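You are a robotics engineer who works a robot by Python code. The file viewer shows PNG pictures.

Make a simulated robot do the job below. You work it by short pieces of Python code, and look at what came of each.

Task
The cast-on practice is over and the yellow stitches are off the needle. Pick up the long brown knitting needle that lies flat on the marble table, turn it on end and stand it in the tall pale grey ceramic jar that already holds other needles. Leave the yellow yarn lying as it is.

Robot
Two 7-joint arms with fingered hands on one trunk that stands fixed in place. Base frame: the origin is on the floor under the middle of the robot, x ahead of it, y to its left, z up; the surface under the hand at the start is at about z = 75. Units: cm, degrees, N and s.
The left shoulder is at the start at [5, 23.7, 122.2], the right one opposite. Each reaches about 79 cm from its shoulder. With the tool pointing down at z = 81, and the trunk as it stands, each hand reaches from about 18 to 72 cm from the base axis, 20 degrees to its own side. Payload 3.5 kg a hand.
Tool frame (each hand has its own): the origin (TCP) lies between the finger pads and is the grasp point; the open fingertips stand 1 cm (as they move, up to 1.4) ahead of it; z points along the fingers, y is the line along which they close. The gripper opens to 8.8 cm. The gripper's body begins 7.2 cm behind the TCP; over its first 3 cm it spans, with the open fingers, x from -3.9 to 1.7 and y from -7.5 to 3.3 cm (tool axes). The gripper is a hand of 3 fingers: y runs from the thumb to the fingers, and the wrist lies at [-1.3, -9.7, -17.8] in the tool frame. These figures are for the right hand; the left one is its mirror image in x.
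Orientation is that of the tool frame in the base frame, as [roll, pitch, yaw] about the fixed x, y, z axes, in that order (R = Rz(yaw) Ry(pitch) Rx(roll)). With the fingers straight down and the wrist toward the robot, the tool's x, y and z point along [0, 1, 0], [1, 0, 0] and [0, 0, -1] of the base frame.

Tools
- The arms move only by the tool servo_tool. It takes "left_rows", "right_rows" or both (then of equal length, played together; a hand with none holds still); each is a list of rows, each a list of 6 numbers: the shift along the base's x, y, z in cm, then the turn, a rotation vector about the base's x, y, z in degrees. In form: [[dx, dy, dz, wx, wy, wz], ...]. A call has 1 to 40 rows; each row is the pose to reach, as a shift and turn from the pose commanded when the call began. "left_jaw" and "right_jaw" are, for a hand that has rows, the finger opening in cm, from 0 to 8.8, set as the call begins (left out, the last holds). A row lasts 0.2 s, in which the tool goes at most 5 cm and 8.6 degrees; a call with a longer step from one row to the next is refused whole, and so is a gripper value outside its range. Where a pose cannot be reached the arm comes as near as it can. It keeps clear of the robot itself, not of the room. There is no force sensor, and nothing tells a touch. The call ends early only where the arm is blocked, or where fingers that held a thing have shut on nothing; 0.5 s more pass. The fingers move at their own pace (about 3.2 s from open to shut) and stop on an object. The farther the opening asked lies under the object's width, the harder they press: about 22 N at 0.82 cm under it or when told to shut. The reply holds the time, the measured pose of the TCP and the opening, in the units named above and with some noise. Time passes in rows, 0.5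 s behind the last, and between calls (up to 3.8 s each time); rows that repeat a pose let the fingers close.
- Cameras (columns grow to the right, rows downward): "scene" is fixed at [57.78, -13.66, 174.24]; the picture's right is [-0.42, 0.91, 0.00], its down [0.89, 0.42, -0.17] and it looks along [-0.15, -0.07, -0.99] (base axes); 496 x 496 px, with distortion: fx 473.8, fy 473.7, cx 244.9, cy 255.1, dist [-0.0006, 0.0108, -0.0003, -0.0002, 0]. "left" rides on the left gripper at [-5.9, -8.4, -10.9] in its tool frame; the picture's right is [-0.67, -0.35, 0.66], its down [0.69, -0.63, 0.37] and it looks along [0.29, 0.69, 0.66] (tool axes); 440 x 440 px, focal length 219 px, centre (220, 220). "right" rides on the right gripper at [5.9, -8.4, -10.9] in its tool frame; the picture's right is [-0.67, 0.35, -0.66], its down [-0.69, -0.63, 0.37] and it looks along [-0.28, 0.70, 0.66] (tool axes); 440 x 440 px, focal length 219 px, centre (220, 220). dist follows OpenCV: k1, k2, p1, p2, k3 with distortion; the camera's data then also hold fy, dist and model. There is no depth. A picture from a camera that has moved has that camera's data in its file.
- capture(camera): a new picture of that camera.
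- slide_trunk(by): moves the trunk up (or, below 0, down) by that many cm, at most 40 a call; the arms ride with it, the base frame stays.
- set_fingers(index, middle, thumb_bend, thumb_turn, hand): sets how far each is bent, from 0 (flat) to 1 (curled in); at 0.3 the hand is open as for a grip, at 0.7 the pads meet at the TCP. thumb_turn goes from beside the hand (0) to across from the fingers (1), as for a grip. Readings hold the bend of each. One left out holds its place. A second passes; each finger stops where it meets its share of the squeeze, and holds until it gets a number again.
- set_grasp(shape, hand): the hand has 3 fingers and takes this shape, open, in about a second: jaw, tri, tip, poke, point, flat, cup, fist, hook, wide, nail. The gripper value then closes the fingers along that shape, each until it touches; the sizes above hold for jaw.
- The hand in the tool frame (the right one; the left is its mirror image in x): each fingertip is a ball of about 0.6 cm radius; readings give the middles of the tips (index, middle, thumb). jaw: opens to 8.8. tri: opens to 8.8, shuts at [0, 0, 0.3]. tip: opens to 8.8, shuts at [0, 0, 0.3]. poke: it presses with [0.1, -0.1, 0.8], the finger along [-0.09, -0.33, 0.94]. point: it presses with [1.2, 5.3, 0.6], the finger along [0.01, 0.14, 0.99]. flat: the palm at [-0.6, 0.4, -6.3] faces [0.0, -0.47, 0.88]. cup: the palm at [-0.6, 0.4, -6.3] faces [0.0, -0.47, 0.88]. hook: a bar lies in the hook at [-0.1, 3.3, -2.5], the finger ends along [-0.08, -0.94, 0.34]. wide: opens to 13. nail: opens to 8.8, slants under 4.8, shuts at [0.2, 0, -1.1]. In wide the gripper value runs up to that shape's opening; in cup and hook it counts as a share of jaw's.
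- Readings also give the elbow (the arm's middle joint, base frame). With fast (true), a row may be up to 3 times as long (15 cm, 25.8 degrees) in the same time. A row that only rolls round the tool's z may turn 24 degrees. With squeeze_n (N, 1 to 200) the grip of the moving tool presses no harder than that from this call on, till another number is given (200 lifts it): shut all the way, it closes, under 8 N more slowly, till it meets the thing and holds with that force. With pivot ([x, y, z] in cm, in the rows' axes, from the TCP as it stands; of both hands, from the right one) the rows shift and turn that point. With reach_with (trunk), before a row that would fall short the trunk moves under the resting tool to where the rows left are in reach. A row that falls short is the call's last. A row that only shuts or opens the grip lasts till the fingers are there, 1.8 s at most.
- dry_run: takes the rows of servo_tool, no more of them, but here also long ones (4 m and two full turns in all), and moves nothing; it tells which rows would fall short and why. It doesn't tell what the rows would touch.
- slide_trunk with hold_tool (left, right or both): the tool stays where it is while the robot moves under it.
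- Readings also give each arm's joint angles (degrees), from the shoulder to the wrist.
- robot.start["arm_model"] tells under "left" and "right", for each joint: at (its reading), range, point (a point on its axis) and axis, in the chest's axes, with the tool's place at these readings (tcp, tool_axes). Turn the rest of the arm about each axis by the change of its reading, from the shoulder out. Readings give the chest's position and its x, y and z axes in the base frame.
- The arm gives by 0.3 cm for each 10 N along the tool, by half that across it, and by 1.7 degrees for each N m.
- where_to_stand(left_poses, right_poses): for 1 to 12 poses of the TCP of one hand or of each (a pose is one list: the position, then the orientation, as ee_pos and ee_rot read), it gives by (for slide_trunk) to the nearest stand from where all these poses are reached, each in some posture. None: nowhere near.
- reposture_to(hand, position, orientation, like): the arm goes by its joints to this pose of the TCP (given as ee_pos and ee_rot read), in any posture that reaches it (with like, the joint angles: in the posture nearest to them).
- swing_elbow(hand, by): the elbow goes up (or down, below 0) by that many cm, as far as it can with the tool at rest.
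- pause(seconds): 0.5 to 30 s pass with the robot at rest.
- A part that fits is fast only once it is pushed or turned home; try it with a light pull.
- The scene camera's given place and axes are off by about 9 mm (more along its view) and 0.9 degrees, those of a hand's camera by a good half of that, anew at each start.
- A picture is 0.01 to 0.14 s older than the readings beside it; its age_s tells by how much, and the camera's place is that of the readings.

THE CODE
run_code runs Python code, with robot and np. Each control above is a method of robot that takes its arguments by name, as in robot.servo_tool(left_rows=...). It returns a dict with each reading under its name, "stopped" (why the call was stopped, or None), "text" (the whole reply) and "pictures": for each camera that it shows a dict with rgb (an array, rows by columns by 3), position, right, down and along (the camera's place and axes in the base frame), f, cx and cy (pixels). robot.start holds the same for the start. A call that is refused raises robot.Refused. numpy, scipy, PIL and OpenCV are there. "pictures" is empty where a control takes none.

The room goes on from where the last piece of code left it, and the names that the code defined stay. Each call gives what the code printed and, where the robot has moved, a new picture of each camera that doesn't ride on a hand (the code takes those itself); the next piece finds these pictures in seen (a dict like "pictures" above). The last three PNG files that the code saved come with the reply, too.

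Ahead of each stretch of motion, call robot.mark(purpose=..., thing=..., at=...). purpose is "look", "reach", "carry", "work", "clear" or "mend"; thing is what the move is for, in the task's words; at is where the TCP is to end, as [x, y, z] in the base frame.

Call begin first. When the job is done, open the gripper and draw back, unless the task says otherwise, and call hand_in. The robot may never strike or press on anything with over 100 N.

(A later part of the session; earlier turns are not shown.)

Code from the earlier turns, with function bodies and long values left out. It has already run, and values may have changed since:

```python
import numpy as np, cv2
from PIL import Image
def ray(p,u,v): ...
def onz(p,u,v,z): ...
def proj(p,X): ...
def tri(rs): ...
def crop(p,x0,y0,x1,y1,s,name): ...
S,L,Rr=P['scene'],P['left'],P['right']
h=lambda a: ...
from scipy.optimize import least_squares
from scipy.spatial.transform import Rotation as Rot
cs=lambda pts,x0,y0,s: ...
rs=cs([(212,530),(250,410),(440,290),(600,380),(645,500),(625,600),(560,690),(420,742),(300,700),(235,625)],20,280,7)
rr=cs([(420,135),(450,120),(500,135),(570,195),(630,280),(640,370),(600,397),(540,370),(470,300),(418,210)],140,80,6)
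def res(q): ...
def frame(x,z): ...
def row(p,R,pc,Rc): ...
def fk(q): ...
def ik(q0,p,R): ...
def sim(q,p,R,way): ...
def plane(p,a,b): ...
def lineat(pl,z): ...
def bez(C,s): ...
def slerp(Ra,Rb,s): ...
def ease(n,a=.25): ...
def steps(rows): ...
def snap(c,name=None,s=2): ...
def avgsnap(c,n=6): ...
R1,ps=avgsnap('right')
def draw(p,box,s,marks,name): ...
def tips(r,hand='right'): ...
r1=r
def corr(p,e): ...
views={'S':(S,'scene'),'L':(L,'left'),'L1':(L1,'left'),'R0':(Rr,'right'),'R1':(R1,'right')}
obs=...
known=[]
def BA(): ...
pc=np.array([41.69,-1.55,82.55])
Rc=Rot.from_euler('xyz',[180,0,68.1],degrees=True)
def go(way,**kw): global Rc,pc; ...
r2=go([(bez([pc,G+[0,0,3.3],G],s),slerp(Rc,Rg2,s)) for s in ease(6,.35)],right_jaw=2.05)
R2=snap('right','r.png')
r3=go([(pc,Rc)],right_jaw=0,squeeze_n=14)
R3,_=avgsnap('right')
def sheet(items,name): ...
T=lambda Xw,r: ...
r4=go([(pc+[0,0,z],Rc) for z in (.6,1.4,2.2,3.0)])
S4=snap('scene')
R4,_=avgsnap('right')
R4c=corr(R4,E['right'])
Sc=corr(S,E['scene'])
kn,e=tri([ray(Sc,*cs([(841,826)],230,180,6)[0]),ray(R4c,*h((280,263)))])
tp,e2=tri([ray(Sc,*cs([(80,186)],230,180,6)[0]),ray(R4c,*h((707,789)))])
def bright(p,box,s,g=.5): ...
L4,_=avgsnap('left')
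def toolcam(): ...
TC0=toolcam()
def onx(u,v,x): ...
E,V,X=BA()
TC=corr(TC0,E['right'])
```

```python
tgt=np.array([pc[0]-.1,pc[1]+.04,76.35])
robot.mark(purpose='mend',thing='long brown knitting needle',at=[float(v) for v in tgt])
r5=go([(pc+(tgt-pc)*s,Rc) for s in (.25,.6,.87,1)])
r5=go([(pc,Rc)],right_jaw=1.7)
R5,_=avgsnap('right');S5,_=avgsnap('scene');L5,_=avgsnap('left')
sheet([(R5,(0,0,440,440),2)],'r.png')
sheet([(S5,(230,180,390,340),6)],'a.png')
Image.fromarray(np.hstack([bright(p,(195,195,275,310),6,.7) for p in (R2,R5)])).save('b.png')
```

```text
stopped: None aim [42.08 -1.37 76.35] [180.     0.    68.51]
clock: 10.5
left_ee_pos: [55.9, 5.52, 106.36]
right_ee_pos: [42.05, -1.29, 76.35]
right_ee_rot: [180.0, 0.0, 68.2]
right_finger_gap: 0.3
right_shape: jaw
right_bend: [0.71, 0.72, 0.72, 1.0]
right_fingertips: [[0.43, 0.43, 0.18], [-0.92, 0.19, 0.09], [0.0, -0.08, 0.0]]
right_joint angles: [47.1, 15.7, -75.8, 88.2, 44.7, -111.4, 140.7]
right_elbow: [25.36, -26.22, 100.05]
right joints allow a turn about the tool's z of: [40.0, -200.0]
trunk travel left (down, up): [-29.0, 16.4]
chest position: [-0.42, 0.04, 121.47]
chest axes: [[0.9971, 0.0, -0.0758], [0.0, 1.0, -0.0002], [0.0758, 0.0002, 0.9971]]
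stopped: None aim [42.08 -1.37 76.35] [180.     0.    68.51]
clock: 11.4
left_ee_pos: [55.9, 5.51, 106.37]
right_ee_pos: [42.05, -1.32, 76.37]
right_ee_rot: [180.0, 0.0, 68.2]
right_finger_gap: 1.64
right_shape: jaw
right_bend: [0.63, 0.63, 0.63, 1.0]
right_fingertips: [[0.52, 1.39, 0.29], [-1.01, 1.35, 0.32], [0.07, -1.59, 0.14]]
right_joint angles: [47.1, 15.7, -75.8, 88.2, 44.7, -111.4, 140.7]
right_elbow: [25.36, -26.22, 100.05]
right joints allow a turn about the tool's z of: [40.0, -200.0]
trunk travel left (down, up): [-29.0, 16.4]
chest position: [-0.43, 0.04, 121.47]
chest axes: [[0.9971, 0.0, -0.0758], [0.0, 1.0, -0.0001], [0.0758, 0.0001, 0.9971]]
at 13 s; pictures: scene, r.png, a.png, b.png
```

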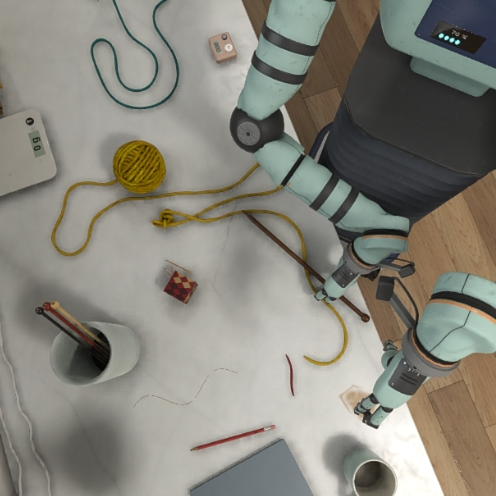

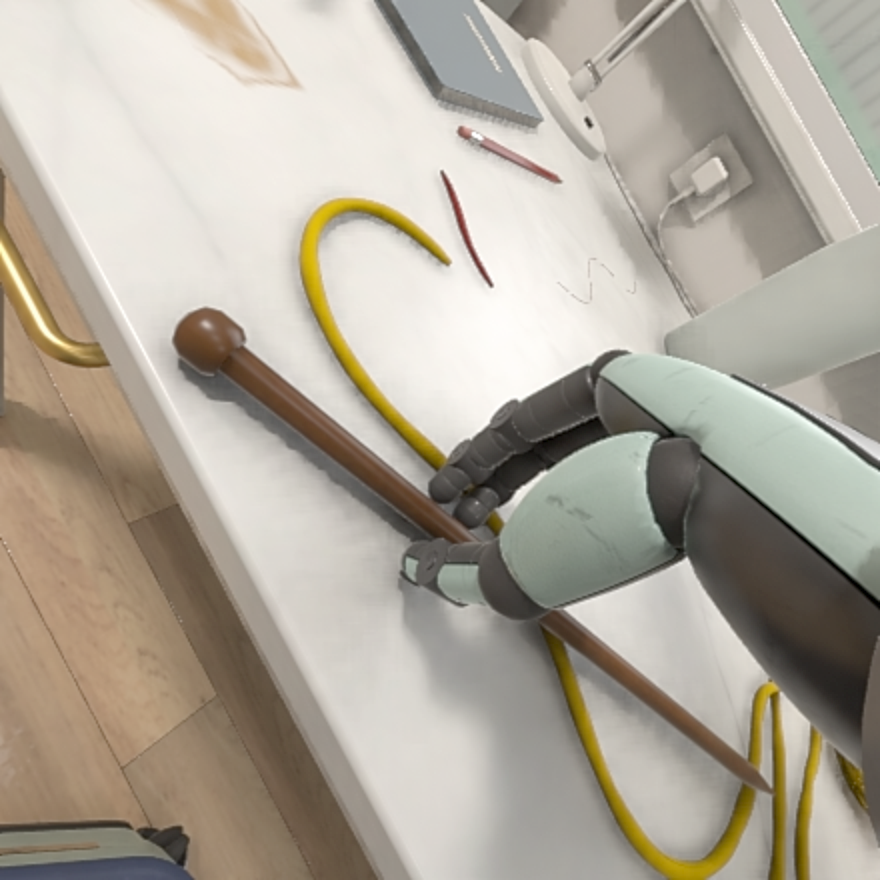

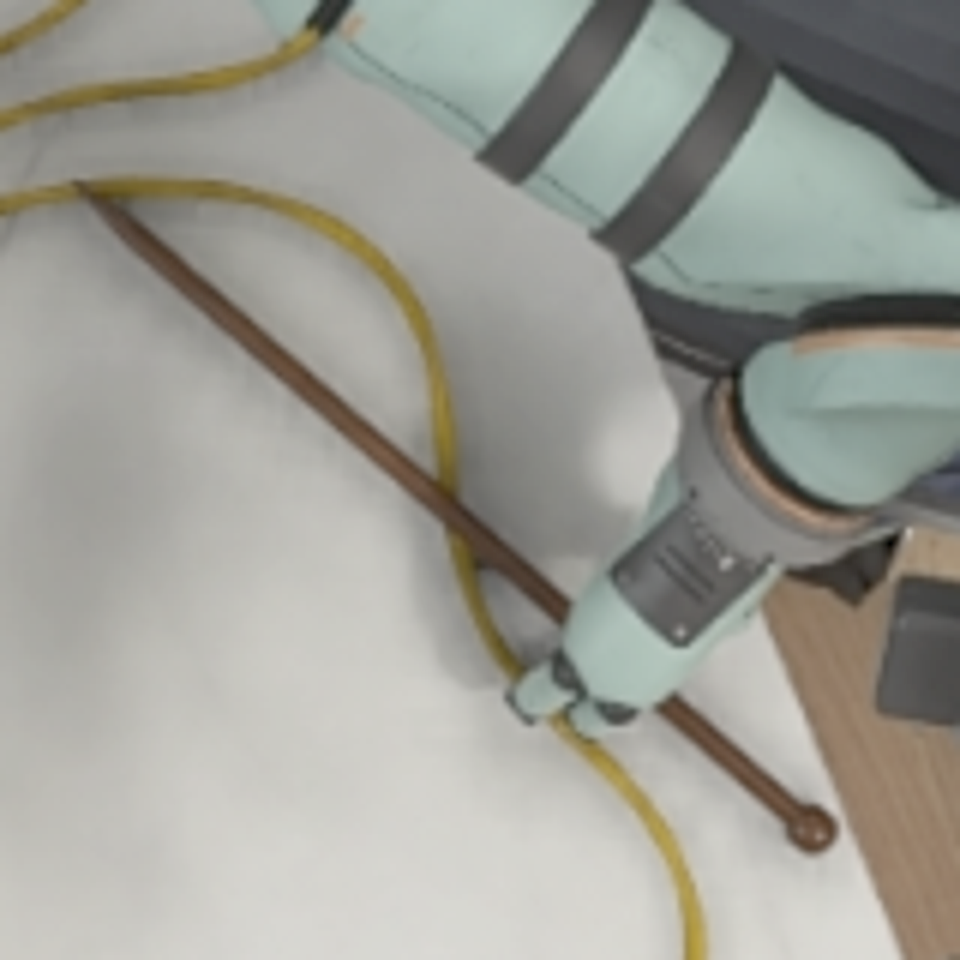

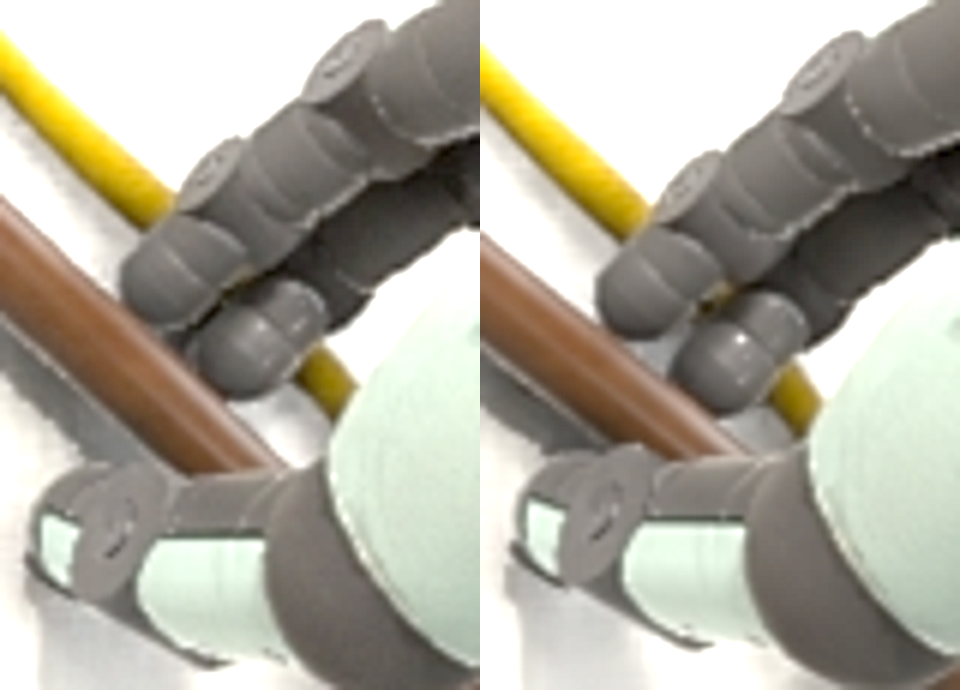

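```python
views['R5']=(R5,'right');views['L5']=(L5,'left')
for k,a in {'yarnend':(450,263),'penciltip':(561,182),'pencilend':(458,130),'red1':(492,287),'red2':(443,171),'button':(590,124),'stain':(300,88)}.items(): obs[k]['R5']=h(a)
obs['knob5']={'S':cs([(811,828)],230,180,6)[0],'R5':h((209,341))}
obs['tip5']={'S':cs([(73,181)],230,180,6)[0],'R5':h((773,793))}
for t,a in zip([[.5,1.42,.31],[-.92,1.42,.31]],cs([(645-480,289),(722-480,364)],195,195,6)): known.append(('R5',r5,t,a,1))
E,V,X=BA();TC=corr(TC0,E['right']);Sc=V['S']
axn=(X['knob5']-X['tip5']);print(np.linalg.norm(axn));axn/=np.linalg.norm(axn);print(np.degrees(np.arctan2(axn[1],axn[0])))
print([X['tip5']+axn*t for t in (22.5,23,25.3)])
for a in cs([(470,600),(490,640),(520,685),(610,765),(660,830)],230,180,6):
    Y=onz(Sc,*a,75.33)-X['tip5'];print('yarn along/side',Y@axn,Y@np.cross(axn,[0,0,1]))
# sub-pixel edges of the shaft in the hand camera
from scipy.ndimage import map_coordinates
def shaft(p,a,b,n=14,w=16):
    a=np.array(a,float);b=np.array(b,float);d=(b-a)/np.linalg.norm(b-a);nn=np.array([-d[1],d[0]]);im=p['rgb'].astype(float);out=[]
    for s in np.linspace(0,1,n):
        t=np.arange(-w,w,.1);q=a+(b-a)*s+t[:,None]*nn
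        c=[map_coordinates(im[:,:,k],[q[:,1],q[:,0]],order=1) for k in range(3)]
        m=np.where((c[0]-c[2])/(c[0]+c[2]+1)>.09)[0];out.append((q[m[0]],q[m[-1]]))
    return np.array(out)
def lineplane(c,pts):
    D=np.array([ray(c,*q)[1] for q in pts]);return np.linalg.svd(D)[2][-1]
for nm,p,a,b in [('R1',R1,(105,218),(185,284)),('R2',R2,(135,184),(200,241)),('R5',R5,(128,189),(200,247))]:
    e=shaft(p,a,b);n1=lineplane(TC,e[:,0]);n2=lineplane(TC,e[:,1]);n2*=np.sign(n1@n2)
    print(nm,'half angle',np.degrees(np.arccos(n1@n2))/2,(n1+n2)/2)
```

```text
cost 48.6193335383749 105
{'scene': array([ 0.05,  0.23,  0.23, -0.05, -0.18, -0.23]), 'left': array([-0.03, -0.04,  0.08, -0.05,  0.03,  0.18]), 'right': array([-0.31,  0.01,  0.02,  0.27, -0.28, -0.04])}
knob [45.36  7.03 76.04] [0.12 0.09 0.17]
tip [ 32.88 -24.86  76.26] [0.12 0.2  0.15]
yarnend [56.84 -0.99 75.44] [0.14 0.11 0.13]
penciltip [ 83.02 -13.95  75.39] [0.19 0.16 0.19]
pencilend [71.91 -0.64 75.36] [0.17 0.12 0.15]
red1 [58.11 -4.41 75.3 ] [0.13 0.11 0.13]
red2 [64.86  0.23 75.42] [0.15 0.11 0.14]
lightknob [ 66.12 -41.11 103.32] [0.25 0.15 0.17]
darkknob [ 67.84 -42.81 103.35] [0.26 0.16 0.17]
button [103.08 -19.69  77.18] [0.35 0.23 0.27]
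bookc [73.32  1.74 76.04] [0.18 0.13 0.16]
stain [60.99  8.56 75.16] [0.16 0.1  0.15]
thread [ 65.89 -11.99  74.9 ] [0.15 0.13 0.16]
knob5 [44.61  7.19 76.05] [0.15 0.1  0.22]
tip5 [ 34.74 -25.45  76.25] [0.13 0.2  0.15]
34.09684511286179
73.16266129489811
[array([41.25, -3.91, 76.11]), array([41.4 , -3.43, 76.11]), array([42.06, -1.23, 76.1 ])]
yarn along/side 20.216696553705297 1.7387888775289608
yarn along/side 21.647482816777696 2.3335065512383406
yarn along/side 23.442596052607207 2.8252237875422925
yarn along/side 27.55185403469394 2.8461394872508565
yarn along/side 30.271335588615393 3.3951604563787625
R1 half angle 1.4421351486977243 [ 0.01  0.89 -0.46]
R2 half angle 2.024854854010448 [-0.01 -0.79  0.62]
R5 half angle 2.0338946757590852 [ 0.07  0.81 -0.59]
at 13 s; pictures: none, as the robot has not moved
```

```python
G=X['tip5']+axn*23.0;G[2]=76.44;G[0]+=.08;G[1]-=.05
Rg3=frame([axn[0],axn[1],0],[0,0,-1])
robot.mark(purpose='mend',thing='long brown knitting needle',at=[float(v) for v in G])
r6=go([(pc+(G-pc)*s,slerp(Rc,Rg3,s)) for s in (.3,.75,1)])
R6a=snap('right')
r6=go([(pc,Rc)],right_jaw=0,squeeze_n=6)
R6=snap('right','r.png')
def needleplane(p,a=(135,184),b=(200,243)):
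    e=shaft(p,a,b,w=22);n1=lineplane(TC,e[:,0]);n2=lineplane(TC,e[:,1]);n2*=np.sign(n1@n2);n=(n1+n2)/2;c=n@TC['position']
    print('half angle %.3f; at y=0: z at x=0 %.3f, x=8 %.3f, x=-23 %.2f'%(np.degrees(np.arccos(n1@n2))/2,c/n[2],(c-8*n[0])/n[2],(c+23*n[0])/n[2]))
needleplane(R6a);needleplane(R6)
Image.fromarray(np.hstack([bright(p,(195,195,275,310),6,.7) for p in (R6a,R6)])).save('b.png')
```

```text
stopped: None aim [41.48 -3.48 76.44] [180.     0.    73.16]
clock: 14.5
left_ee_pos: [55.9, 5.49, 106.36]
right_ee_pos: [41.42, -3.48, 76.48]
right_ee_rot: [-179.9, 0.0, 73.0]
right_finger_gap: 1.64
right_shape: jaw
right_bend: [0.63, 0.63, 0.63, 1.0]
right_fingertips: [[0.52, 1.39, 0.29], [-1.01, 1.35, 0.32], [-0.02, -1.53, 0.34]]
right_joint angles: [46.7, 21.2, -77.5, 94.2, 43.1, -107.7, 136.8]
right_elbow: [25.62, -29.11, 100.73]
right joints allow a turn about the tool's z of: [50.0, -250.0]
trunk travel left (down, up): [-29.0, 16.4]
chest position: [-0.43, 0.01, 121.47]
chest axes: [[0.9971, 0.0, -0.0757], [0.0, 1.0, 0.0001], [0.0757, -0.0001, 0.9971]]
stopped: None aim [41.48 -3.48 76.44] [180.     0.    73.16]
clock: 15.7
left_ee_pos: [55.9, 5.5, 106.37]
right_ee_pos: [41.42, -3.46, 76.47]
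right_ee_rot: [-179.9, 0.0, 73.0]
right_finger_gap: 0.75
right_shape: jaw
right_bend: [0.67, 0.67, 0.67, 1.0]
right_fingertips: [[0.49, 1.01, 0.29], [-0.87, 0.97, 0.25], [0.06, -0.83, 0.25]]
right_joint angles: [46.7, 21.2, -77.5, 94.1, 43.2, -107.8, 136.8]
right_elbow: [25.62, -29.11, 100.73]
right joints allow a turn about the tool's z of: [50.0, -250.0]
trunk travel left (down, up): [-29.0, 16.4]
chest position: [-0.42, 0.02, 121.47]
chest axes: [[0.9971, 0.0, -0.0758], [0.0, 1.0, 0.0], [0.0758, 0.0, 0.9971]]
half angle 7.852; at y=0: z at x=0 -1.154, x=8 0.639, x=-23 -6.31
half angle 7.468; at y=0: z at x=0 -1.105, x=8 0.436, x=-23 -5.54
at 16 s; pictures: scene, r.png, b.png
```

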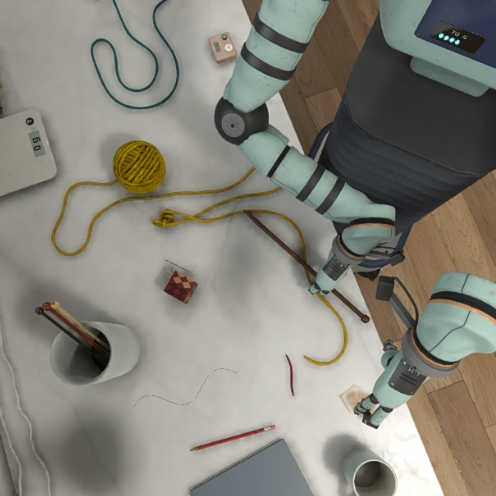

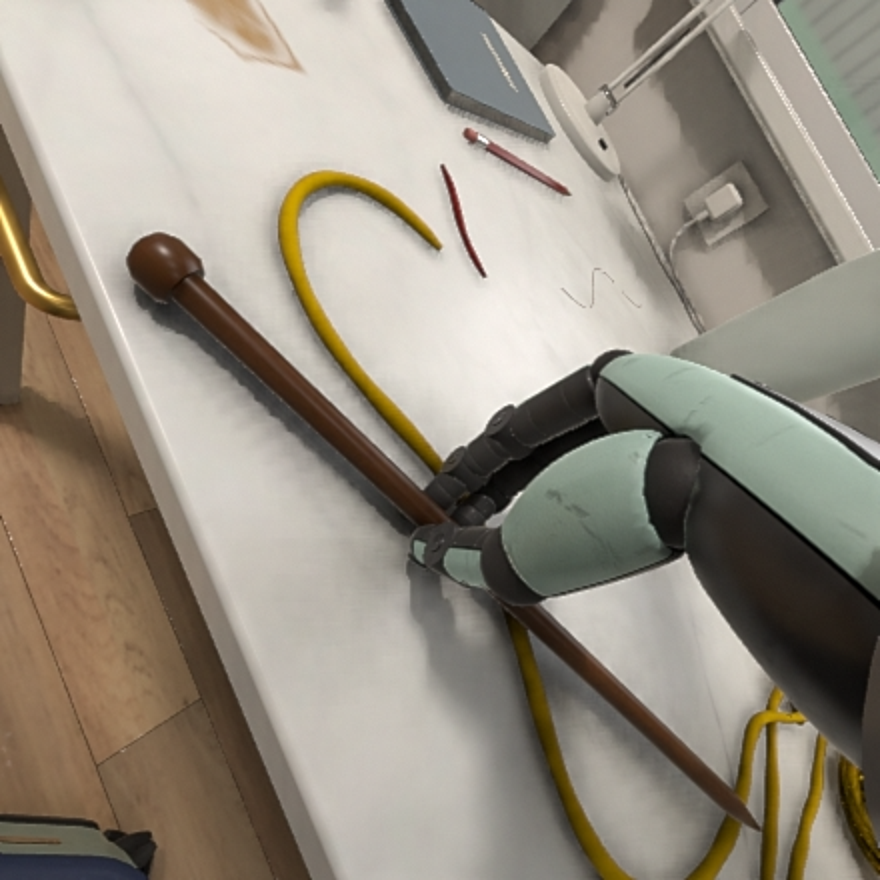

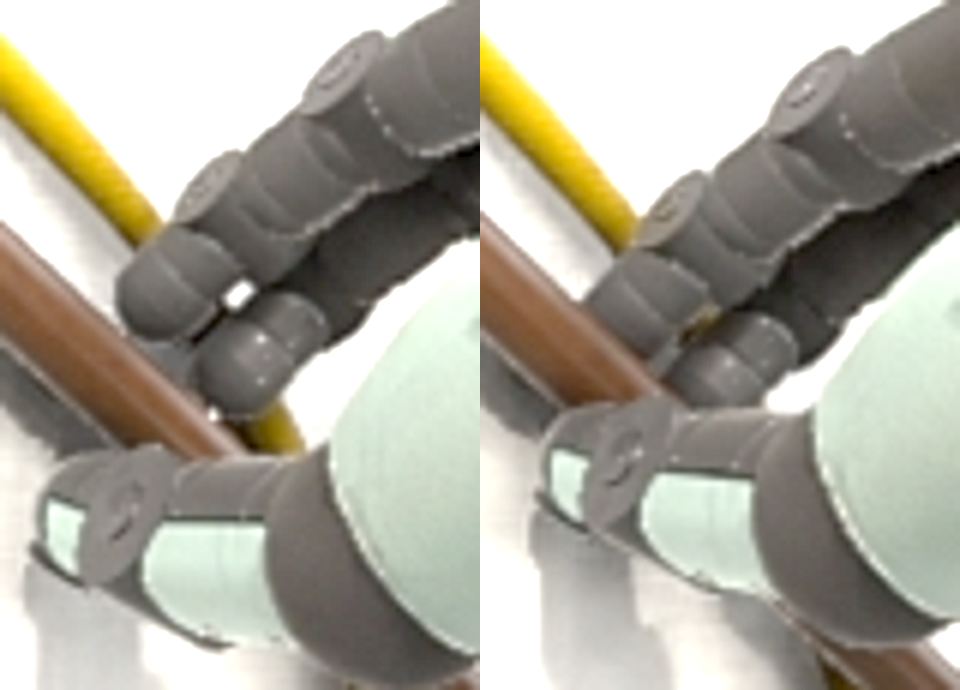

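```python
from scipy.ndimage import label
def shaft(p,a,b,n=20,w=16):
    a=np.array(a,float);b=np.array(b,float);d=(b-a)/np.linalg.norm(b-a);nn=np.array([-d[1],d[0]]);im=p['rgb'].astype(float);out=[]
    for s in np.linspace(0,1,n):
        t=np.arange(-w,w,.1);q=a+(b-a)*s+t[:,None]*nn
        c=[map_coordinates(im[:,:,k],[q[:,1],q[:,0]],order=1) for k in range(3)]
        lab,k=label(((c[0]-c[2])/(c[0]+c[2]+1)>.07)&(c[1]/(c[0]+.1)<.92))
        if not k: continue
        j=1+np.argmax([((lab==i+1)&(c[1]/(c[0]+.1)<.75)).sum() for i in range(k)])
        m=np.where(lab==j)[0];out.append((q[m[0]],q[m[-1]]))
    return np.array(out)
AB=((108,158),(198,244))
needleplane(R6a,*AB);needleplane(R6,*AB);needleplane(snap('right'),*AB)
robot.mark(purpose='carry',thing='long brown knitting needle',at=[float(v) for v in pc+[0,0,3]])
r7=go([(pc+[0,0,z],Rc) for z in (.6,1.4,2.2,3.0)])
R7=snap('right','r.png');needleplane(R7,*AB)
Image.fromarray(np.hstack([bright(p,(195,195,275,310),6,.7) for p in (R6,R7)])).save('b.png')
```

```text
half angle 2.029; at y=0: z at x=0 0.369, x=8 0.487, x=-23 0.03
half angle 2.014; at y=0: z at x=0 0.324, x=8 0.285, x=-23 0.43
half angle 2.009; at y=0: z at x=0 0.323, x=8 0.286, x=-23 0.43
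stopped: None aim [41.48 -3.48 79.44] [180.     0.    73.16]
clock: 16.9
left_ee_pos: [55.9, 5.5, 106.36]
right_ee_pos: [41.4, -3.36, 79.33]
right_ee_rot: [-179.9, 0.0, 73.0]
right_finger_gap: 0.74
right_shape: jaw
right_bend: [0.67, 0.66, 0.67, 1.0]
right_fingertips: [[0.47, 0.94, 0.27], [-0.87, 0.97, 0.25], [0.06, -0.83, 0.25]]
right_joint angles: [47.5, 22.5, -74.8, 99.2, 47.7, -113.9, 138.0]
right_elbow: [25.77, -30.18, 101.24]
right joints allow a turn about the tool's z of: [50.0, -250.0]
trunk travel left (down, up): [-29.0, 16.4]
chest position: [-0.52, -0.03, 121.66]
chest axes: [[0.9971, 0.0, -0.0756], [0.0, 1.0, 0.0], [0.0756, 0.0, 0.9971]]
half angle 2.451; at y=0: z at x=0 0.459, x=8 -0.095, x=-23 2.05
at 17 s; pictures: scene, r.png, b.png
```

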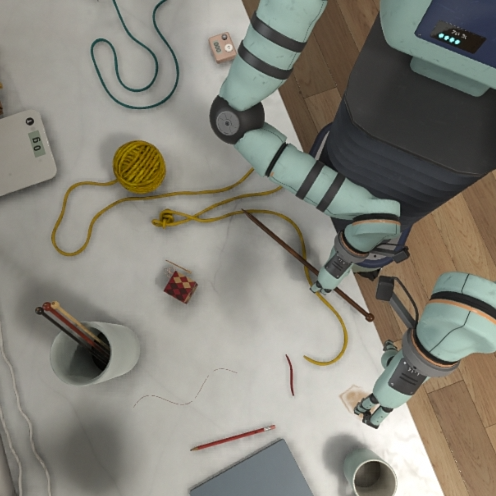

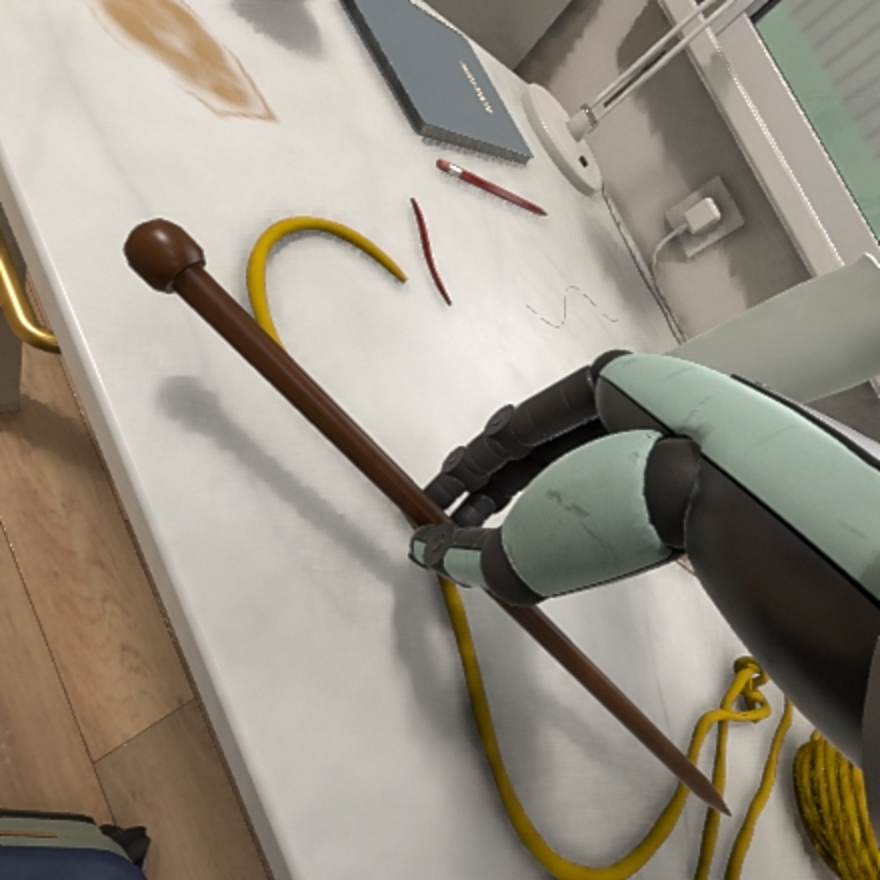

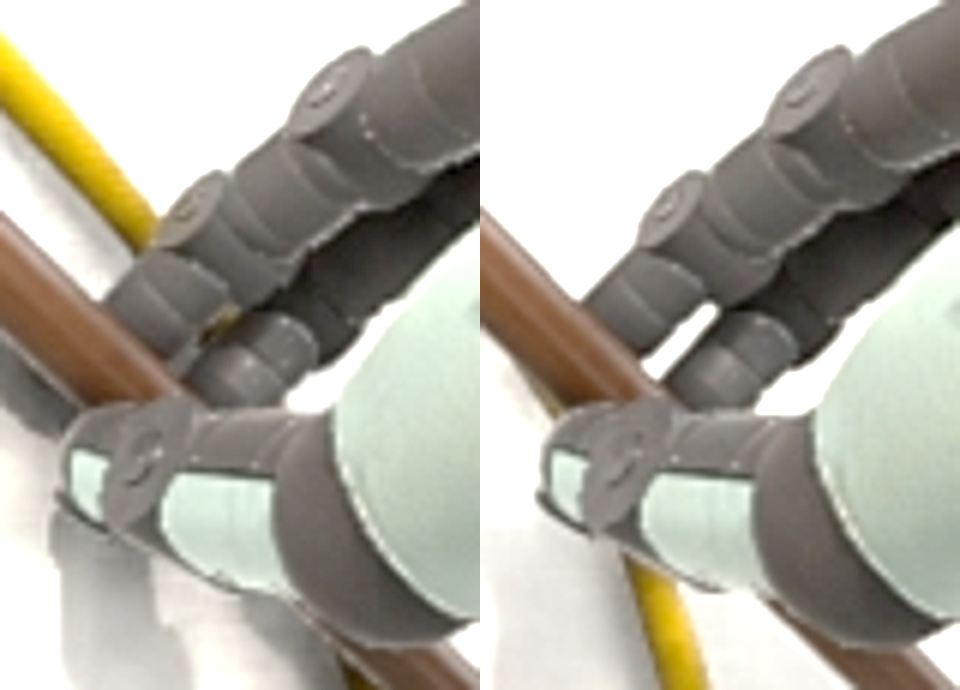

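```python
R8,_=avgsnap('right');S8,_=avgsnap('scene')
sheet([(p,(345,380,395,425),9) for p in (R6,R7,R8)],'a.png')
sheet([(S8,(230,190,270,230),12),(S8,(350,298,390,338),12)],'b.png')
for p in (R6,R7,R8): needleplane(p,(150,197),(198,244))
kn,e=tri([ray(Sc,369.5,317),ray(corr(R8,E['right']),*h((164,254)))]);tp,e2=tri([ray(Sc,241.5,208.7),ray(corr(R8,E['right']),*h((731,816)))])
print(kn,e,tp,e2,np.linalg.norm(kn-tp));print(T(kn,r7),T(tp,r7))
```

```text
half angle 1.997; at y=0: z at x=0 0.338, x=8 0.271, x=-23 0.53
half angle 1.979; at y=0: z at x=0 0.338, x=8 0.026, x=-23 1.24
half angle 1.972; at y=0: z at x=0 0.336, x=8 0.027, x=-23 1.23
[44.58  7.12 79.72] [np.float64(0.02583468357312606), np.float64(0.025834683573123)] [ 34.95 -25.37  78.04] [np.float64(0.025296245342776597), np.float64(0.025296245342781562)] 33.928881329605666
[10.95 -0.03 -0.39] [-22.93   0.27   1.29]
at 17 s; pictures: a.png, b.png
```

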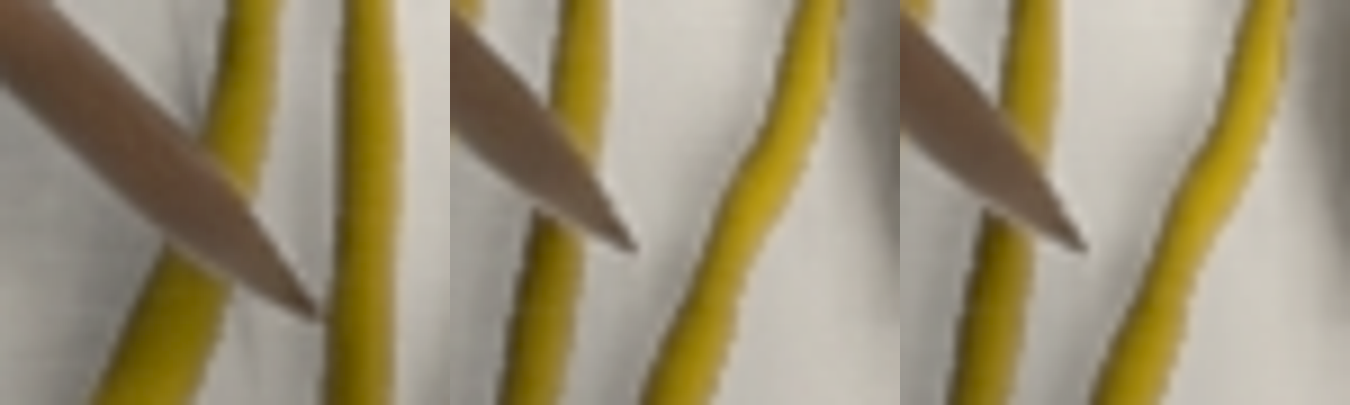

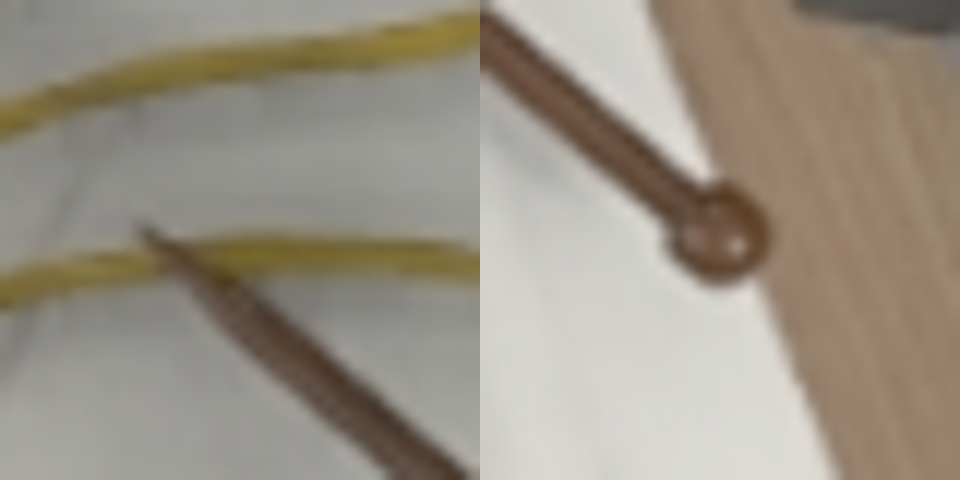

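```python
R0c=V['R0']
def res(q):
    return [np.linalg.norm(onz(Sc,*a,q[2])[:2]-q[:2])-q[3] for a in rs]+[.6*(np.linalg.norm(onz(R0c,*a,q[2])[:2]-q[:2])-q[3]) for a in rr]
J=least_squares(res,[69,-33,94,5]).x;print('jar',J)
others=[]
for nm,s_,r_ in [('light',[(248,176),(620,485)],[(790,258),(540,352)]),('red',[(188,186),(570,500)],[(815,283),(565,368)]),('dark',[(135,214),(600,585)],[(838,285),(590,377)])]:
    pl=[plane(Sc,*cs(s_,20,280,7)),plane(R0c,*cs(r_,140,80,6))]
    print(nm,[lineat(pl,z)-J[:2] for z in (103.3,95,85,76)]);others.append((np.r_[lineat(pl,76),76],np.r_[lineat(pl,103.3),103.3]))
circ=[(np.array([J[0]+J[3]*np.cos(t),J[1]+J[3]*np.sin(t),z]),.05) for t in np.linspace(0,6.28,36) for z in (75.1,J[2])]
draw(Sc,(20,280,160,400),7,circ,'a.png');draw(V['R1'],(300,110,440,220),7,circ,'b.png');draw(R0c,(140,80,300,210),6,circ,'c.png')
tipT=np.array([-23.0,0.15,1.3]);knobT=np.array([11.05,0,-.12])
q=np.array(r7['right_joint angles'])
for az in (-20,-10,0,10):
    Rj=frame([0,0,1],[np.cos(np.radians(az)),np.sin(np.radians(az)),0])
    end=np.array([71,-34.5,121.5])
    ss=ease(20)
    way=[(bez([pc,pc+[0,-8,20],end+[-18,6,1],end],s),slerp(Rc,Rj,min(1,s*1.15))) for s in ss]
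    tail=[(end+[.2*i,0,-4.5*i],Rj) for i in range(1,6)]
    print(az,robot.dry_run(right_rows=[row(p,R,pc,Rc) for p,R in way+tail])['text'].split('\n')[0])
    sim(q,pc,Rc,[way[9],way[-1],tail[-1]])
```

```text
jar [ 72.2  -36.66  94.9    5.13]
light [array([-6.09, -4.47]), array([-3.84, -2.11]), array([-1.13,  0.72]), array([1.31, 3.27])]
red [array([-5.37, -5.54]), array([-3.02, -3.11]), array([-0.19, -0.17]), array([2.35, 2.48])]
dark [array([-4.33, -6.09]), array([-2.  , -3.94]), array([ 0.8 , -1.34]), array([3.33, 1.  ])]
-20 right hand would fall short: row 22, 23, 24, 25 (row 22: joint 7 at its end (1 is at the shoulder); short by 1.4 cm and 0.0 degrees; another posture of the arm reaches the last pose; with reach_with the robot looks for a place from which the rows are in reach)
[ 49.49 -19.74 108.35] [  38.   34.  -40.  130.   29. -144.  171.] elbow [ 23. -37. 101.] wrist [ 31. -13. 114.] 0.0
[ 71.  -34.5 121.5] [ 62.  10.   4.  64. -42. -84. 172.] elbow [ 32. -24. 108.] wrist [ 58. -19. 120.] 0.0
[ 72.  -34.5  99. ] [ 53. -10.  41.  57. -90. -46. 172.] elbow [ 27. -17. 103.] wrist [ 55. -22. 102.] 2.0
-10 right hand would fall short: row 24, 25 (row 24: joint 7 at its end (1 is at the shoulder); short by 3.6 cm and 0.0 degrees; another posture of the arm reaches the last pose; with reach_with the robot looks for a place from which the rows are in reach)
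[ 49.49 -19.74 108.35] [  38.   40.  -40.  133.   33. -136.  170.] elbow [ 23. -40. 103.] wrist [ 31. -15. 115.] 0.0
[ 71.  -34.5 121.5] [ 57.  22. -10.  74. -21. -86. 172.] elbow [ 31. -30. 108.] wrist [ 55. -22. 120.] 0.0
[ 72.  -34.5  99. ] [ 50.  -8.  38.  58. -90. -37. 172.] elbow [ 26. -18. 101.] wrist [ 55. -23. 101.] 1.2
0 right hand would fall short: row 25 (row 25: joint 7 at its end (1 is at the shoulder); short by 2.8 cm and 0.0 degrees; another posture of the arm reaches the last pose; with reach_with the robot looks for a place from which the rows are in reach)
[ 49.49 -19.74 108.35] [  39.   47.  -40.  135.   36. -126.  169.] elbow [ 22. -43. 106.] wrist [ 31. -17. 115.] 0.0
[ 71.  -34.5 121.5] [ 54.  33. -17.  81.  -7. -81. 172.] elbow [ 29. -35. 108.] wrist [ 53. -25. 120.] 0.0
[ 72.  -34.5  99. ] [ 46.  -5.  33.  59. -89. -28. 172.] elbow [ 25. -20. 100.] wrist [ 54. -25.  99.] 0.5
10 every row is in reach
[ 49.49 -19.74 108.35] [  40.   54.  -41.  136.   37. -115.  166.] elbow [ 21. -45. 108.] wrist [ 31. -19. 116.] 0.0
[ 71.  -34.5 121.5] [ 53.  43. -23.  85.   2. -72. 172.] elbow [ 28. -40. 110.] wrist [ 52. -28. 120.] 0.0
[ 72.  -34.5  99. ] [ 40.   5.  19.  59. -75. -24. 172.] elbow [ 24. -25.  99.] wrist [ 53. -28.  98.] 0.1
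at 17 s; pictures: scene, a.png, b.png, c.png
```

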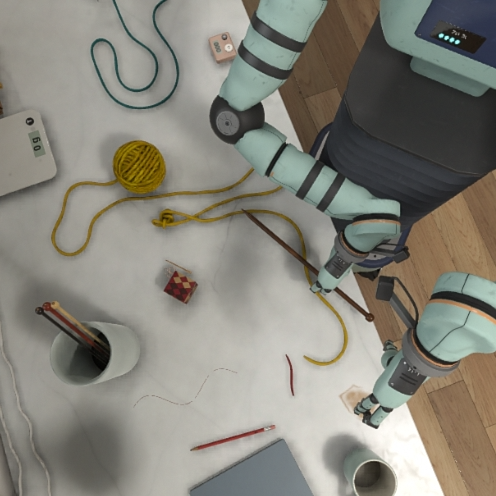

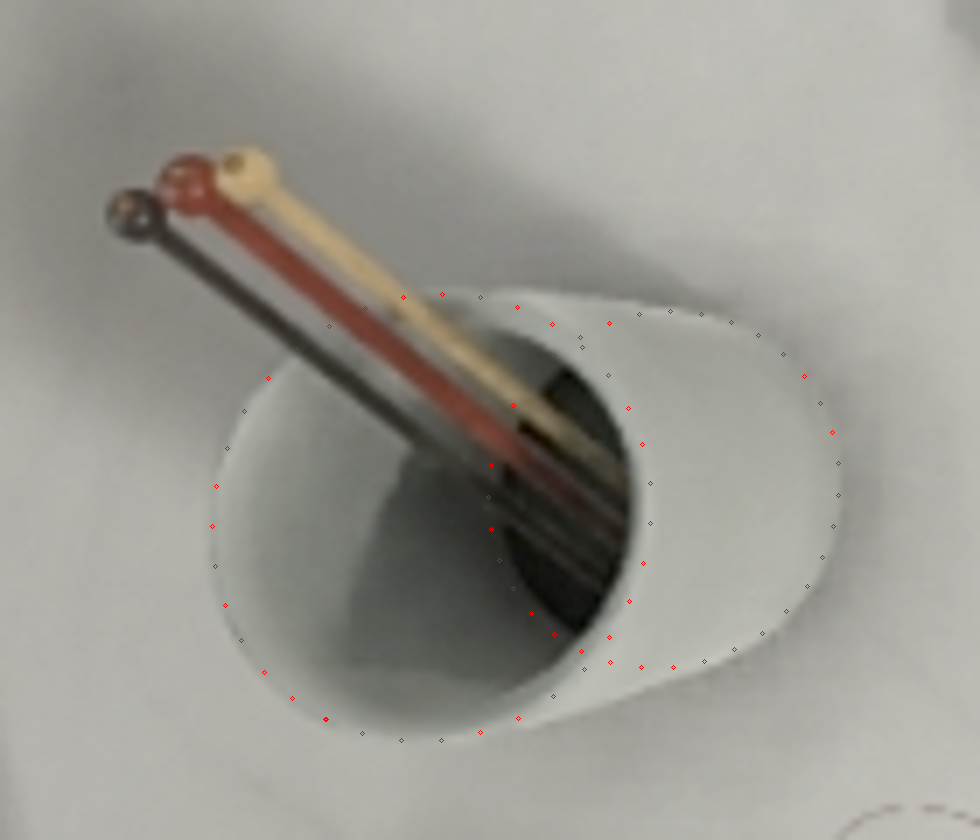

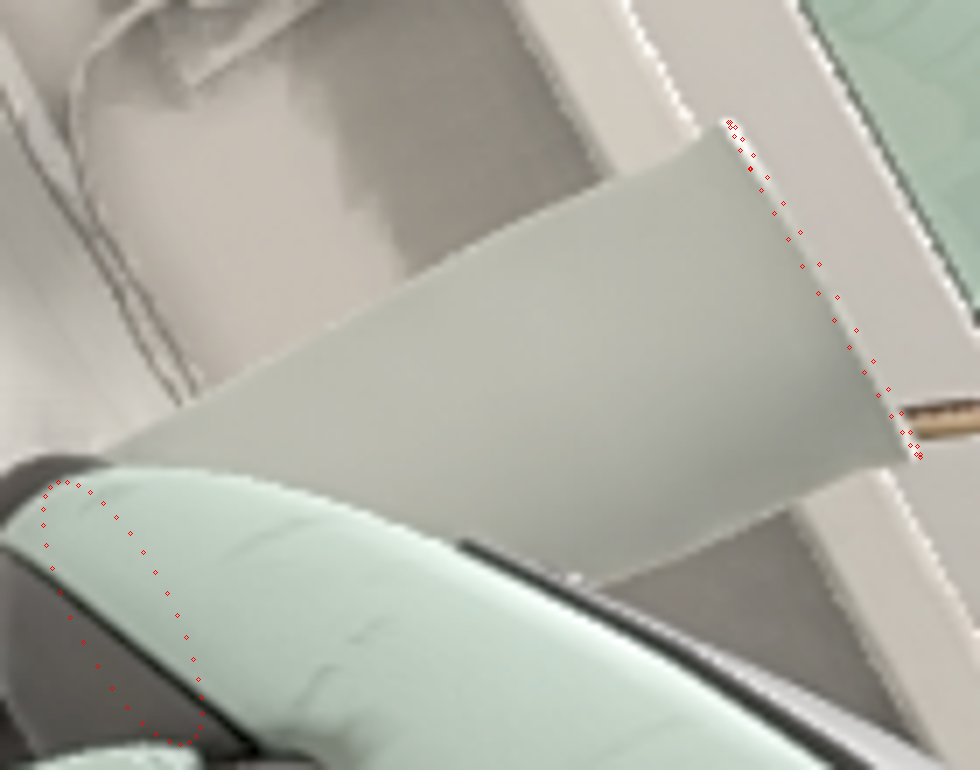

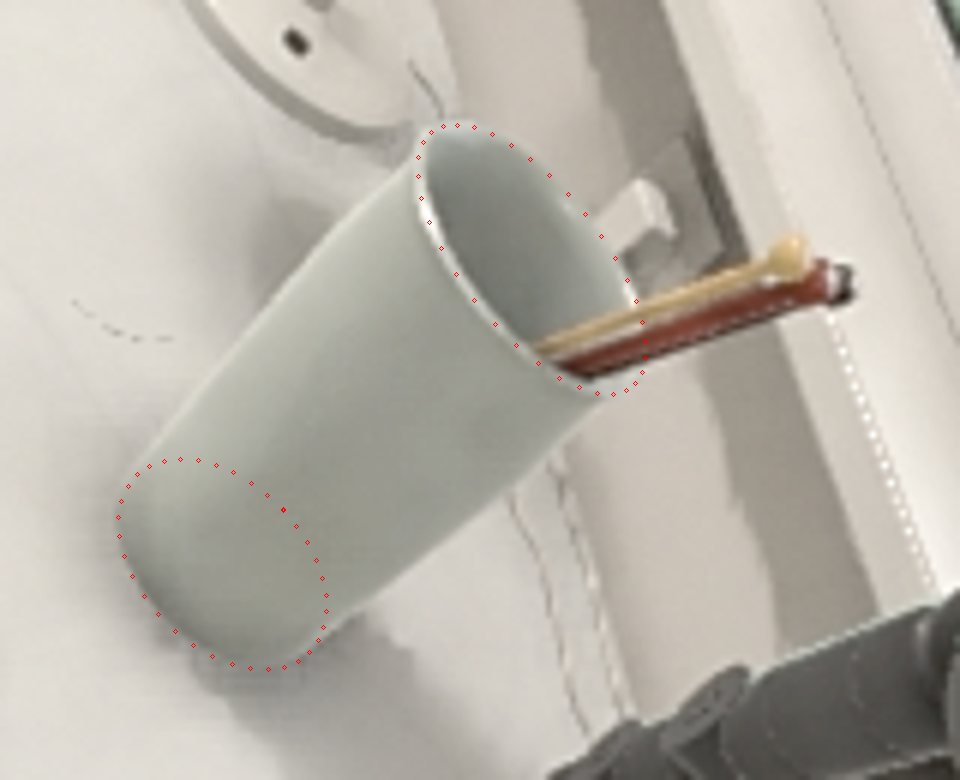

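```python
def pose_for(tip,d,az):
    d=np.array(d,float);d/=np.linalg.norm(d)
    Rw=frame(d,[np.cos(np.radians(az)),np.sin(np.radians(az)),0]);Rt=frame(knobT-tipT,[0,0,1])
    R=Rw*Rt.inv();return np.array(tip)-R.apply(tipT),R
Jc=np.array([J[0],J[1],0])
def segd(Ps,a,b):
    t=np.clip((Ps-a)@(b-a)/((b-a)@(b-a)),0,1);return np.linalg.norm(Ps-a-t[:,None]*(b-a),axis=1).min()
handpts=np.array([[x,y,z] for x in(-2.4,0,2) for y,z in[(2.6,.3),(3.6,-1),(4,-3),(3.6,-5),(3.3,-7),(-2.8,.3),(-3.6,-1.5),(-4.6,-4)]]+[[x,y,z] for x in(-3.9,1.7) for y in(-7.5,-2,3.3) for z in(-7.2,-10.2)])
def report(way):
    for p,R in way:
        t=p+R.apply(tipT);k=p+R.apply(knobT);N=t+np.linspace(0,1,70)[:,None]*(k-t);H=p+R.apply(handpts)
        cr=t+(k-t)*(94.9-t[2])/(k[2]-t[2]);near=np.linalg.norm(H[:,:2]-J[:2],axis=1)<6.5
        lf=np.array([[50.8,5.5,106.3],[47.6,-.3,117.2],[46.2,6.8,124],[60.9,5.5,106],[54,5,114]]);mine=np.vstack([N,H,p+R.apply([[5.9,-8.4,-10.9],[-1.3,-9.7,-17.8]])])
        print('tcp',p.round(1),'tip',(t-Jc).round(1),'rimr %.1f'%np.linalg.norm(cr[:2]-J[:2]),'n-n %.1f'%min(segd(N,*o) for o in others),'h-n %.1f'%min(segd(H,*o) for o in others),'h-rim %.1f'%(H[near,2].min()-95 if near.any() else 99),'left %.0f'%np.linalg.norm(mine[:,None]-lf,axis=2).min())
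AZ=12
pa,Ra=pose_for(Jc+[-.8,1.8,98.3],[.075,.06,1],AZ)
def smooth(s): return s*s*(3-2*s)
n=22;ss=ease(n);sr=np.r_[ease(19,.2),1,1,1]
carry=[(bez([pc,pc+[1,-10,20],pa+[-17,4,1],pa],s),slerp(Rc,Ra,u)) for s,u in zip(ss,sr)]
def descent(t0,d0,t1,d1,n):
    return [pose_for(bez([t0,Jc+[-1.7,2.6,87],t1],s),np.array(d0)+(np.array(d1)-d0)*s,AZ) for s in ease(n,.3)]
down=descent(Jc+[-.8,1.8,98.3],[.075,.06,1],Jc+[-3.2,1.1,76.1],[3.3/19,2.9/19,1],12)
report(carry);print();report(down)
rows=[row(p,R,pc,Rc) for p,R in carry+down];print(steps(rows))
print(robot.dry_run(right_rows=rows)['text'])
sim(q,pc,Rc,[carry[5],carry[10],carry[15],carry[-1],down[5],down[-1]])
```

```text
tcp [41.5 -3.8 80. ] tip [-37.4  10.9  78.3] rimr 288.4 n-n 38.3 h-n 39.0 h-rim 99.0 left 19
tcp [41.6 -4.4 81.2] tip [-37.8  10.6  78.7] rimr 174.3 n-n 38.4 h-n 38.5 h-rim 99.0 left 19
tcp [41.8 -5.3 82.9] tip [-38.3  10.1  79.1] rimr 106.7 n-n 38.4 h-n 37.8 h-rim 99.0 left 18
tcp [42.1 -6.5 85.3] tip [-38.7   9.5  79.7] rimr 70.2 n-n 38.2 h-n 36.8 h-rim 99.0 left 18
tcp [42.7 -8.2 88.3] tip [-38.7   8.7  80.7] rimr 51.6 n-n 37.3 h-n 35.3 h-rim 99.0 left 16
tcp [ 43.6 -10.2  91.9] tip [-38.2   7.8  82.4] rimr 41.6 n-n 35.8 h-n 33.4 h-rim 99.0 left 13
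tcp [ 44.7 -12.3  95.4] tip [-37.4   6.9  84. ] rimr 36.6 n-n 33.9 h-n 31.4 h-rim 99.0 left 11
tcp [ 46.  -14.4  98.8] tip [-36.1   6.1  85.7] rimr 33.8 n-n 31.8 h-n 29.1 h-rim 99.0 left 12
tcp [ 47.5 -16.6 102.1] tip [-34.4   5.4  87.3] rimr 32.0 n-n 29.4 h-n 26.8 h-rim 99.0 left 13
tcp [ 49.2 -18.7 105.3] tip [-32.3   4.8  88.8] rimr 30.3 n-n 26.9 h-n 24.4 h-rim 99.0 left 14
tcp [ 51.1 -20.7 108.2] tip [-29.8   4.3  90.4] rimr 28.4 n-n 24.2 h-n 22.1 h-rim 99.0 left 16
tcp [ 53.2 -22.7 111. ] tip [-27.    3.9  91.8] rimr 26.2 n-n 21.5 h-n 20.2 h-rim 99.0 left 17
tcp [ 55.4 -24.7 113.5] tip [-23.8   3.7  93.2] rimr 23.6 n-n 18.7 h-n 18.6 h-rim 99.0 left 19
tcp [ 57.8 -26.5 115.7] tip [-20.4   3.5  94.4] rimr 20.6 n-n 15.9 h-n 17.5 h-rim 99.0 left 21
tcp [ 60.2 -28.2 117.6] tip [-16.6   3.5  95.6] rimr 17.1 n-n 13.1 h-n 16.7 h-rim 99.0 left 23
tcp [ 62.9 -29.7 119.1] tip [-12.7   3.5  96.6] rimr 13.4 n-n 10.3 h-n 16.3 h-rim 99.0 left 25
tcp [ 65.6 -31.  120.3] tip [-9.   3.3 97.5] rimr 9.8 n-n 7.5 h-n 16.2 h-rim 27.3 left 26
tcp [ 67.9 -32.  120.9] tip [-5.9  3.  98. ] rimr 6.8 n-n 6.0 h-n 16.2 h-rim 23.6 left 26
tcp [ 69.9 -32.7 121.2] tip [-3.7  2.6 98.2] rimr 4.6 n-n 5.5 h-n 15.8 h-rim 23.9 left 27
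tcp [ 71.3 -33.1 121.3] tip [-2.2  2.2 98.3] rimr 3.2 n-n 5.4 h-n 15.5 h-rim 23.8 left 28
tcp [ 72.3 -33.4 121.3] tip [-1.3  1.9 98.3] rimr 2.3 n-n 5.7 h-n 15.4 h-rim 23.8 left 28
tcp [ 72.8 -33.5 121.3] tip [-0.8  1.8 98.3] rimr 1.9 n-n 5.8 h-n 15.4 h-rim 23.4 left 28

tcp [ 72.8 -33.4 120.7] tip [-0.8  1.8 97.8] rimr 2.0 n-n 5.6 h-n 14.9 h-rim 22.9 left 28
tcp [ 72.8 -33.2 119.5] tip [-0.9  1.9 96.6] rimr 2.1 n-n 5.2 h-n 13.8 h-rim 21.8 left 28
tcp [ 72.8 -33.  117.6] tip [-1.1  2.  94.7] rimr 2.3 n-n 4.5 h-n 12.1 h-rim 20.0 left 27
tcp [ 72.8 -32.7 115.1] tip [-1.3  2.1 92.2] rimr 2.5 n-n 3.6 h-n 9.9 h-rim 17.6 left 27
tcp [ 72.9 -32.4 112.5] tip [-1.6  2.1 89.7] rimr 2.8 n-n 2.6 h-n 7.7 h-rim 15.1 left 27
tcp [ 72.8 -32.2 109.9] tip [-1.9  2.  87.1] rimr 3.0 n-n 1.8 h-n 5.8 h-rim 12.6 left 27
tcp [ 72.8 -32.1 107.3] tip [-2.1  1.9 84.6] rimr 3.2 n-n 1.6 h-n 4.4 h-rim 10.1 left 28
tcp [ 72.8 -32.1 104.7] tip [-2.4  1.7 82. ] rimr 3.4 n-n 1.6 h-n 3.8 h-rim 7.5 left 29
tcp [ 72.7 -32.  102.2] tip [-2.7  1.5 79.6] rimr 3.6 n-n 1.6 h-n 3.4 h-rim 5.0 left 29
tcp [ 72.6 -32.1 100.3] tip [-3.   1.3 77.8] rimr 3.8 n-n 1.6 h-n 3.2 h-rim 3.2 left 30
tcp [ 72.6 -32.1  99.1] tip [-3.1  1.2 76.6] rimr 3.9 n-n 1.6 h-n 2.8 h-rim 2.0 left 30
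tcp [ 72.6 -32.2  98.6] tip [-3.2  1.1 76.1] rimr 4.0 n-n 1.6 h-n 2.6 h-rim 1.5 left 31
(array([0.6, 1.3, 2. , 2.7, 3.5, 4.2, 4.2, 4.2, 4.2, 4.2, 4.1, 4. , 3.8,
       3.7, 3.6, 3.4, 3.3, 2.6, 2.1, 1.5, 1. , 0.5, 0.5, 1.2, 1.9, 2.6,
       2.6, 2.6, 2.6, 2.6, 2.5, 1.9, 1.2, 0.5]), array([1.2, 2.8, 4.3, 5.9, 6.4, 6.4, 6.4, 6.4, 6.4, 6.4, 6.4, 6.4, 6.4,
       6.4, 6.4, 5.9, 4.3, 2.8, 1.2, 0. , 0. , 0. , 0.2, 0.4, 0.6, 0.9,
       0.9, 0.9, 0.9, 0.9, 0.8, 0.6, 0.4, 0.2]))
every row is in reach
right fingertips at the last pose, as now bent (base frame): [[73.1, -32.8, 99.1], [72.8, -33.1, 97.7], [72.5, -31.1, 98.4]]
[ 43.57 -10.24  91.87] [  41.   38.  -62.  125.   42. -122.  154.] elbow [ 23. -38. 103.] wrist [ 29. -10. 106.] 0.0
[ 51.13 -20.74 108.22] [  42.   56.  -40.  133.   41. -112.  164.] elbow [ 22. -46. 109.] wrist [ 33. -20. 116.] 0.0
[ 62.86 -29.69 119.1 ] [ 49.  55. -31. 110.  25. -93. 172.] elbow [ 24. -45. 112.] wrist [ 43. -25. 121.] 0.0
[ 72.78 -33.51 121.26] [ 61.  49. -35.  81.  14. -73. 172.] elbow [ 29. -41. 114.] wrist [ 53. -28. 122.] 0.0
[ 72.84 -32.24 109.88] [ 51.  39. -32.  76.  -3. -67. 172.] elbow [ 27. -38. 108.] wrist [ 53. -26. 111.] 0.0
[ 72.56 -32.15  98.6 ] [ 43.  26. -23.  62. -27. -53. 172.] elbow [ 26. -33. 102.] wrist [ 53. -26. 101.] 0.0
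at 17 s; pictures: scene
```

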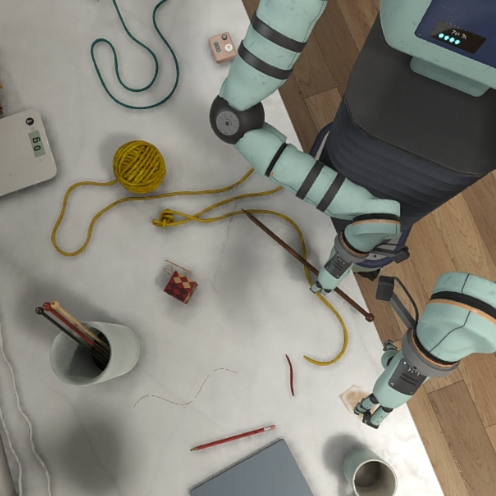

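```python
sr=np.r_[0,ease(19,.2),1,1]
carry=[(bez([pc,pc+[1,-10,20],pa+[-17,4,1],pa],s),slerp(Rc,Ra,u)) for s,u in zip(ss,sr)]
print(robot.dry_run(right_rows=[row(p,R,pc,Rc) for p,R in carry+down])['text'])
robot.mark(purpose='carry',thing='long brown knitting needle',at=[float(v) for v in down[-1][0]])
r9=go(carry)
R9=snap('right','r.png');S9=snap('scene')
needleplane(R9,(150,197),(198,244))
sheet([(S9,(0,270,170,440),6)],'a.png')
```

```text
every row is in reach
right fingertips at the last pose, as now bent (base frame): [[73.1, -32.8, 99.1], [72.8, -33.1, 97.7], [72.5, -31.1, 98.4]]
stopped: None aim [ 72.78 -33.51 121.26] [163.03 -82.38  28.8 ]
clock: 22.3
left_ee_pos: [55.87, 5.37, 106.4]
right_ee_pos: [72.64, -33.25, 121.2]
right_ee_rot: [164.2, -82.2, 27.7]
right_finger_gap: 0.62
right_shape: jaw
right_bend: [0.68, 0.67, 0.67, 1.0]
right_fingertips: [[0.47, 0.94, 0.27], [-0.96, 0.87, 0.35], [0.15, -1.01, 0.12]]
right_joint angles: [54.1, 34.4, -12.4, 81.9, 3.9, -70.7, 151.7]
right_elbow: [29.22, -35.9, 108.67]
right joints allow a turn about the tool's z of: [140.0, -80.0]
trunk travel left (down, up): [-29.0, 16.4]
chest position: [-0.44, -0.2, 121.5]
chest axes: [[0.9971, 0.0001, -0.0761], [0.0, 1.0, 0.0007], [0.0761, -0.0007, 0.9971]]
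half angle 1.867; at y=0: z at x=0 0.455, x=8 -0.125, x=-23 2.12
at 22 s; pictures: scene, r.png, a.png
```

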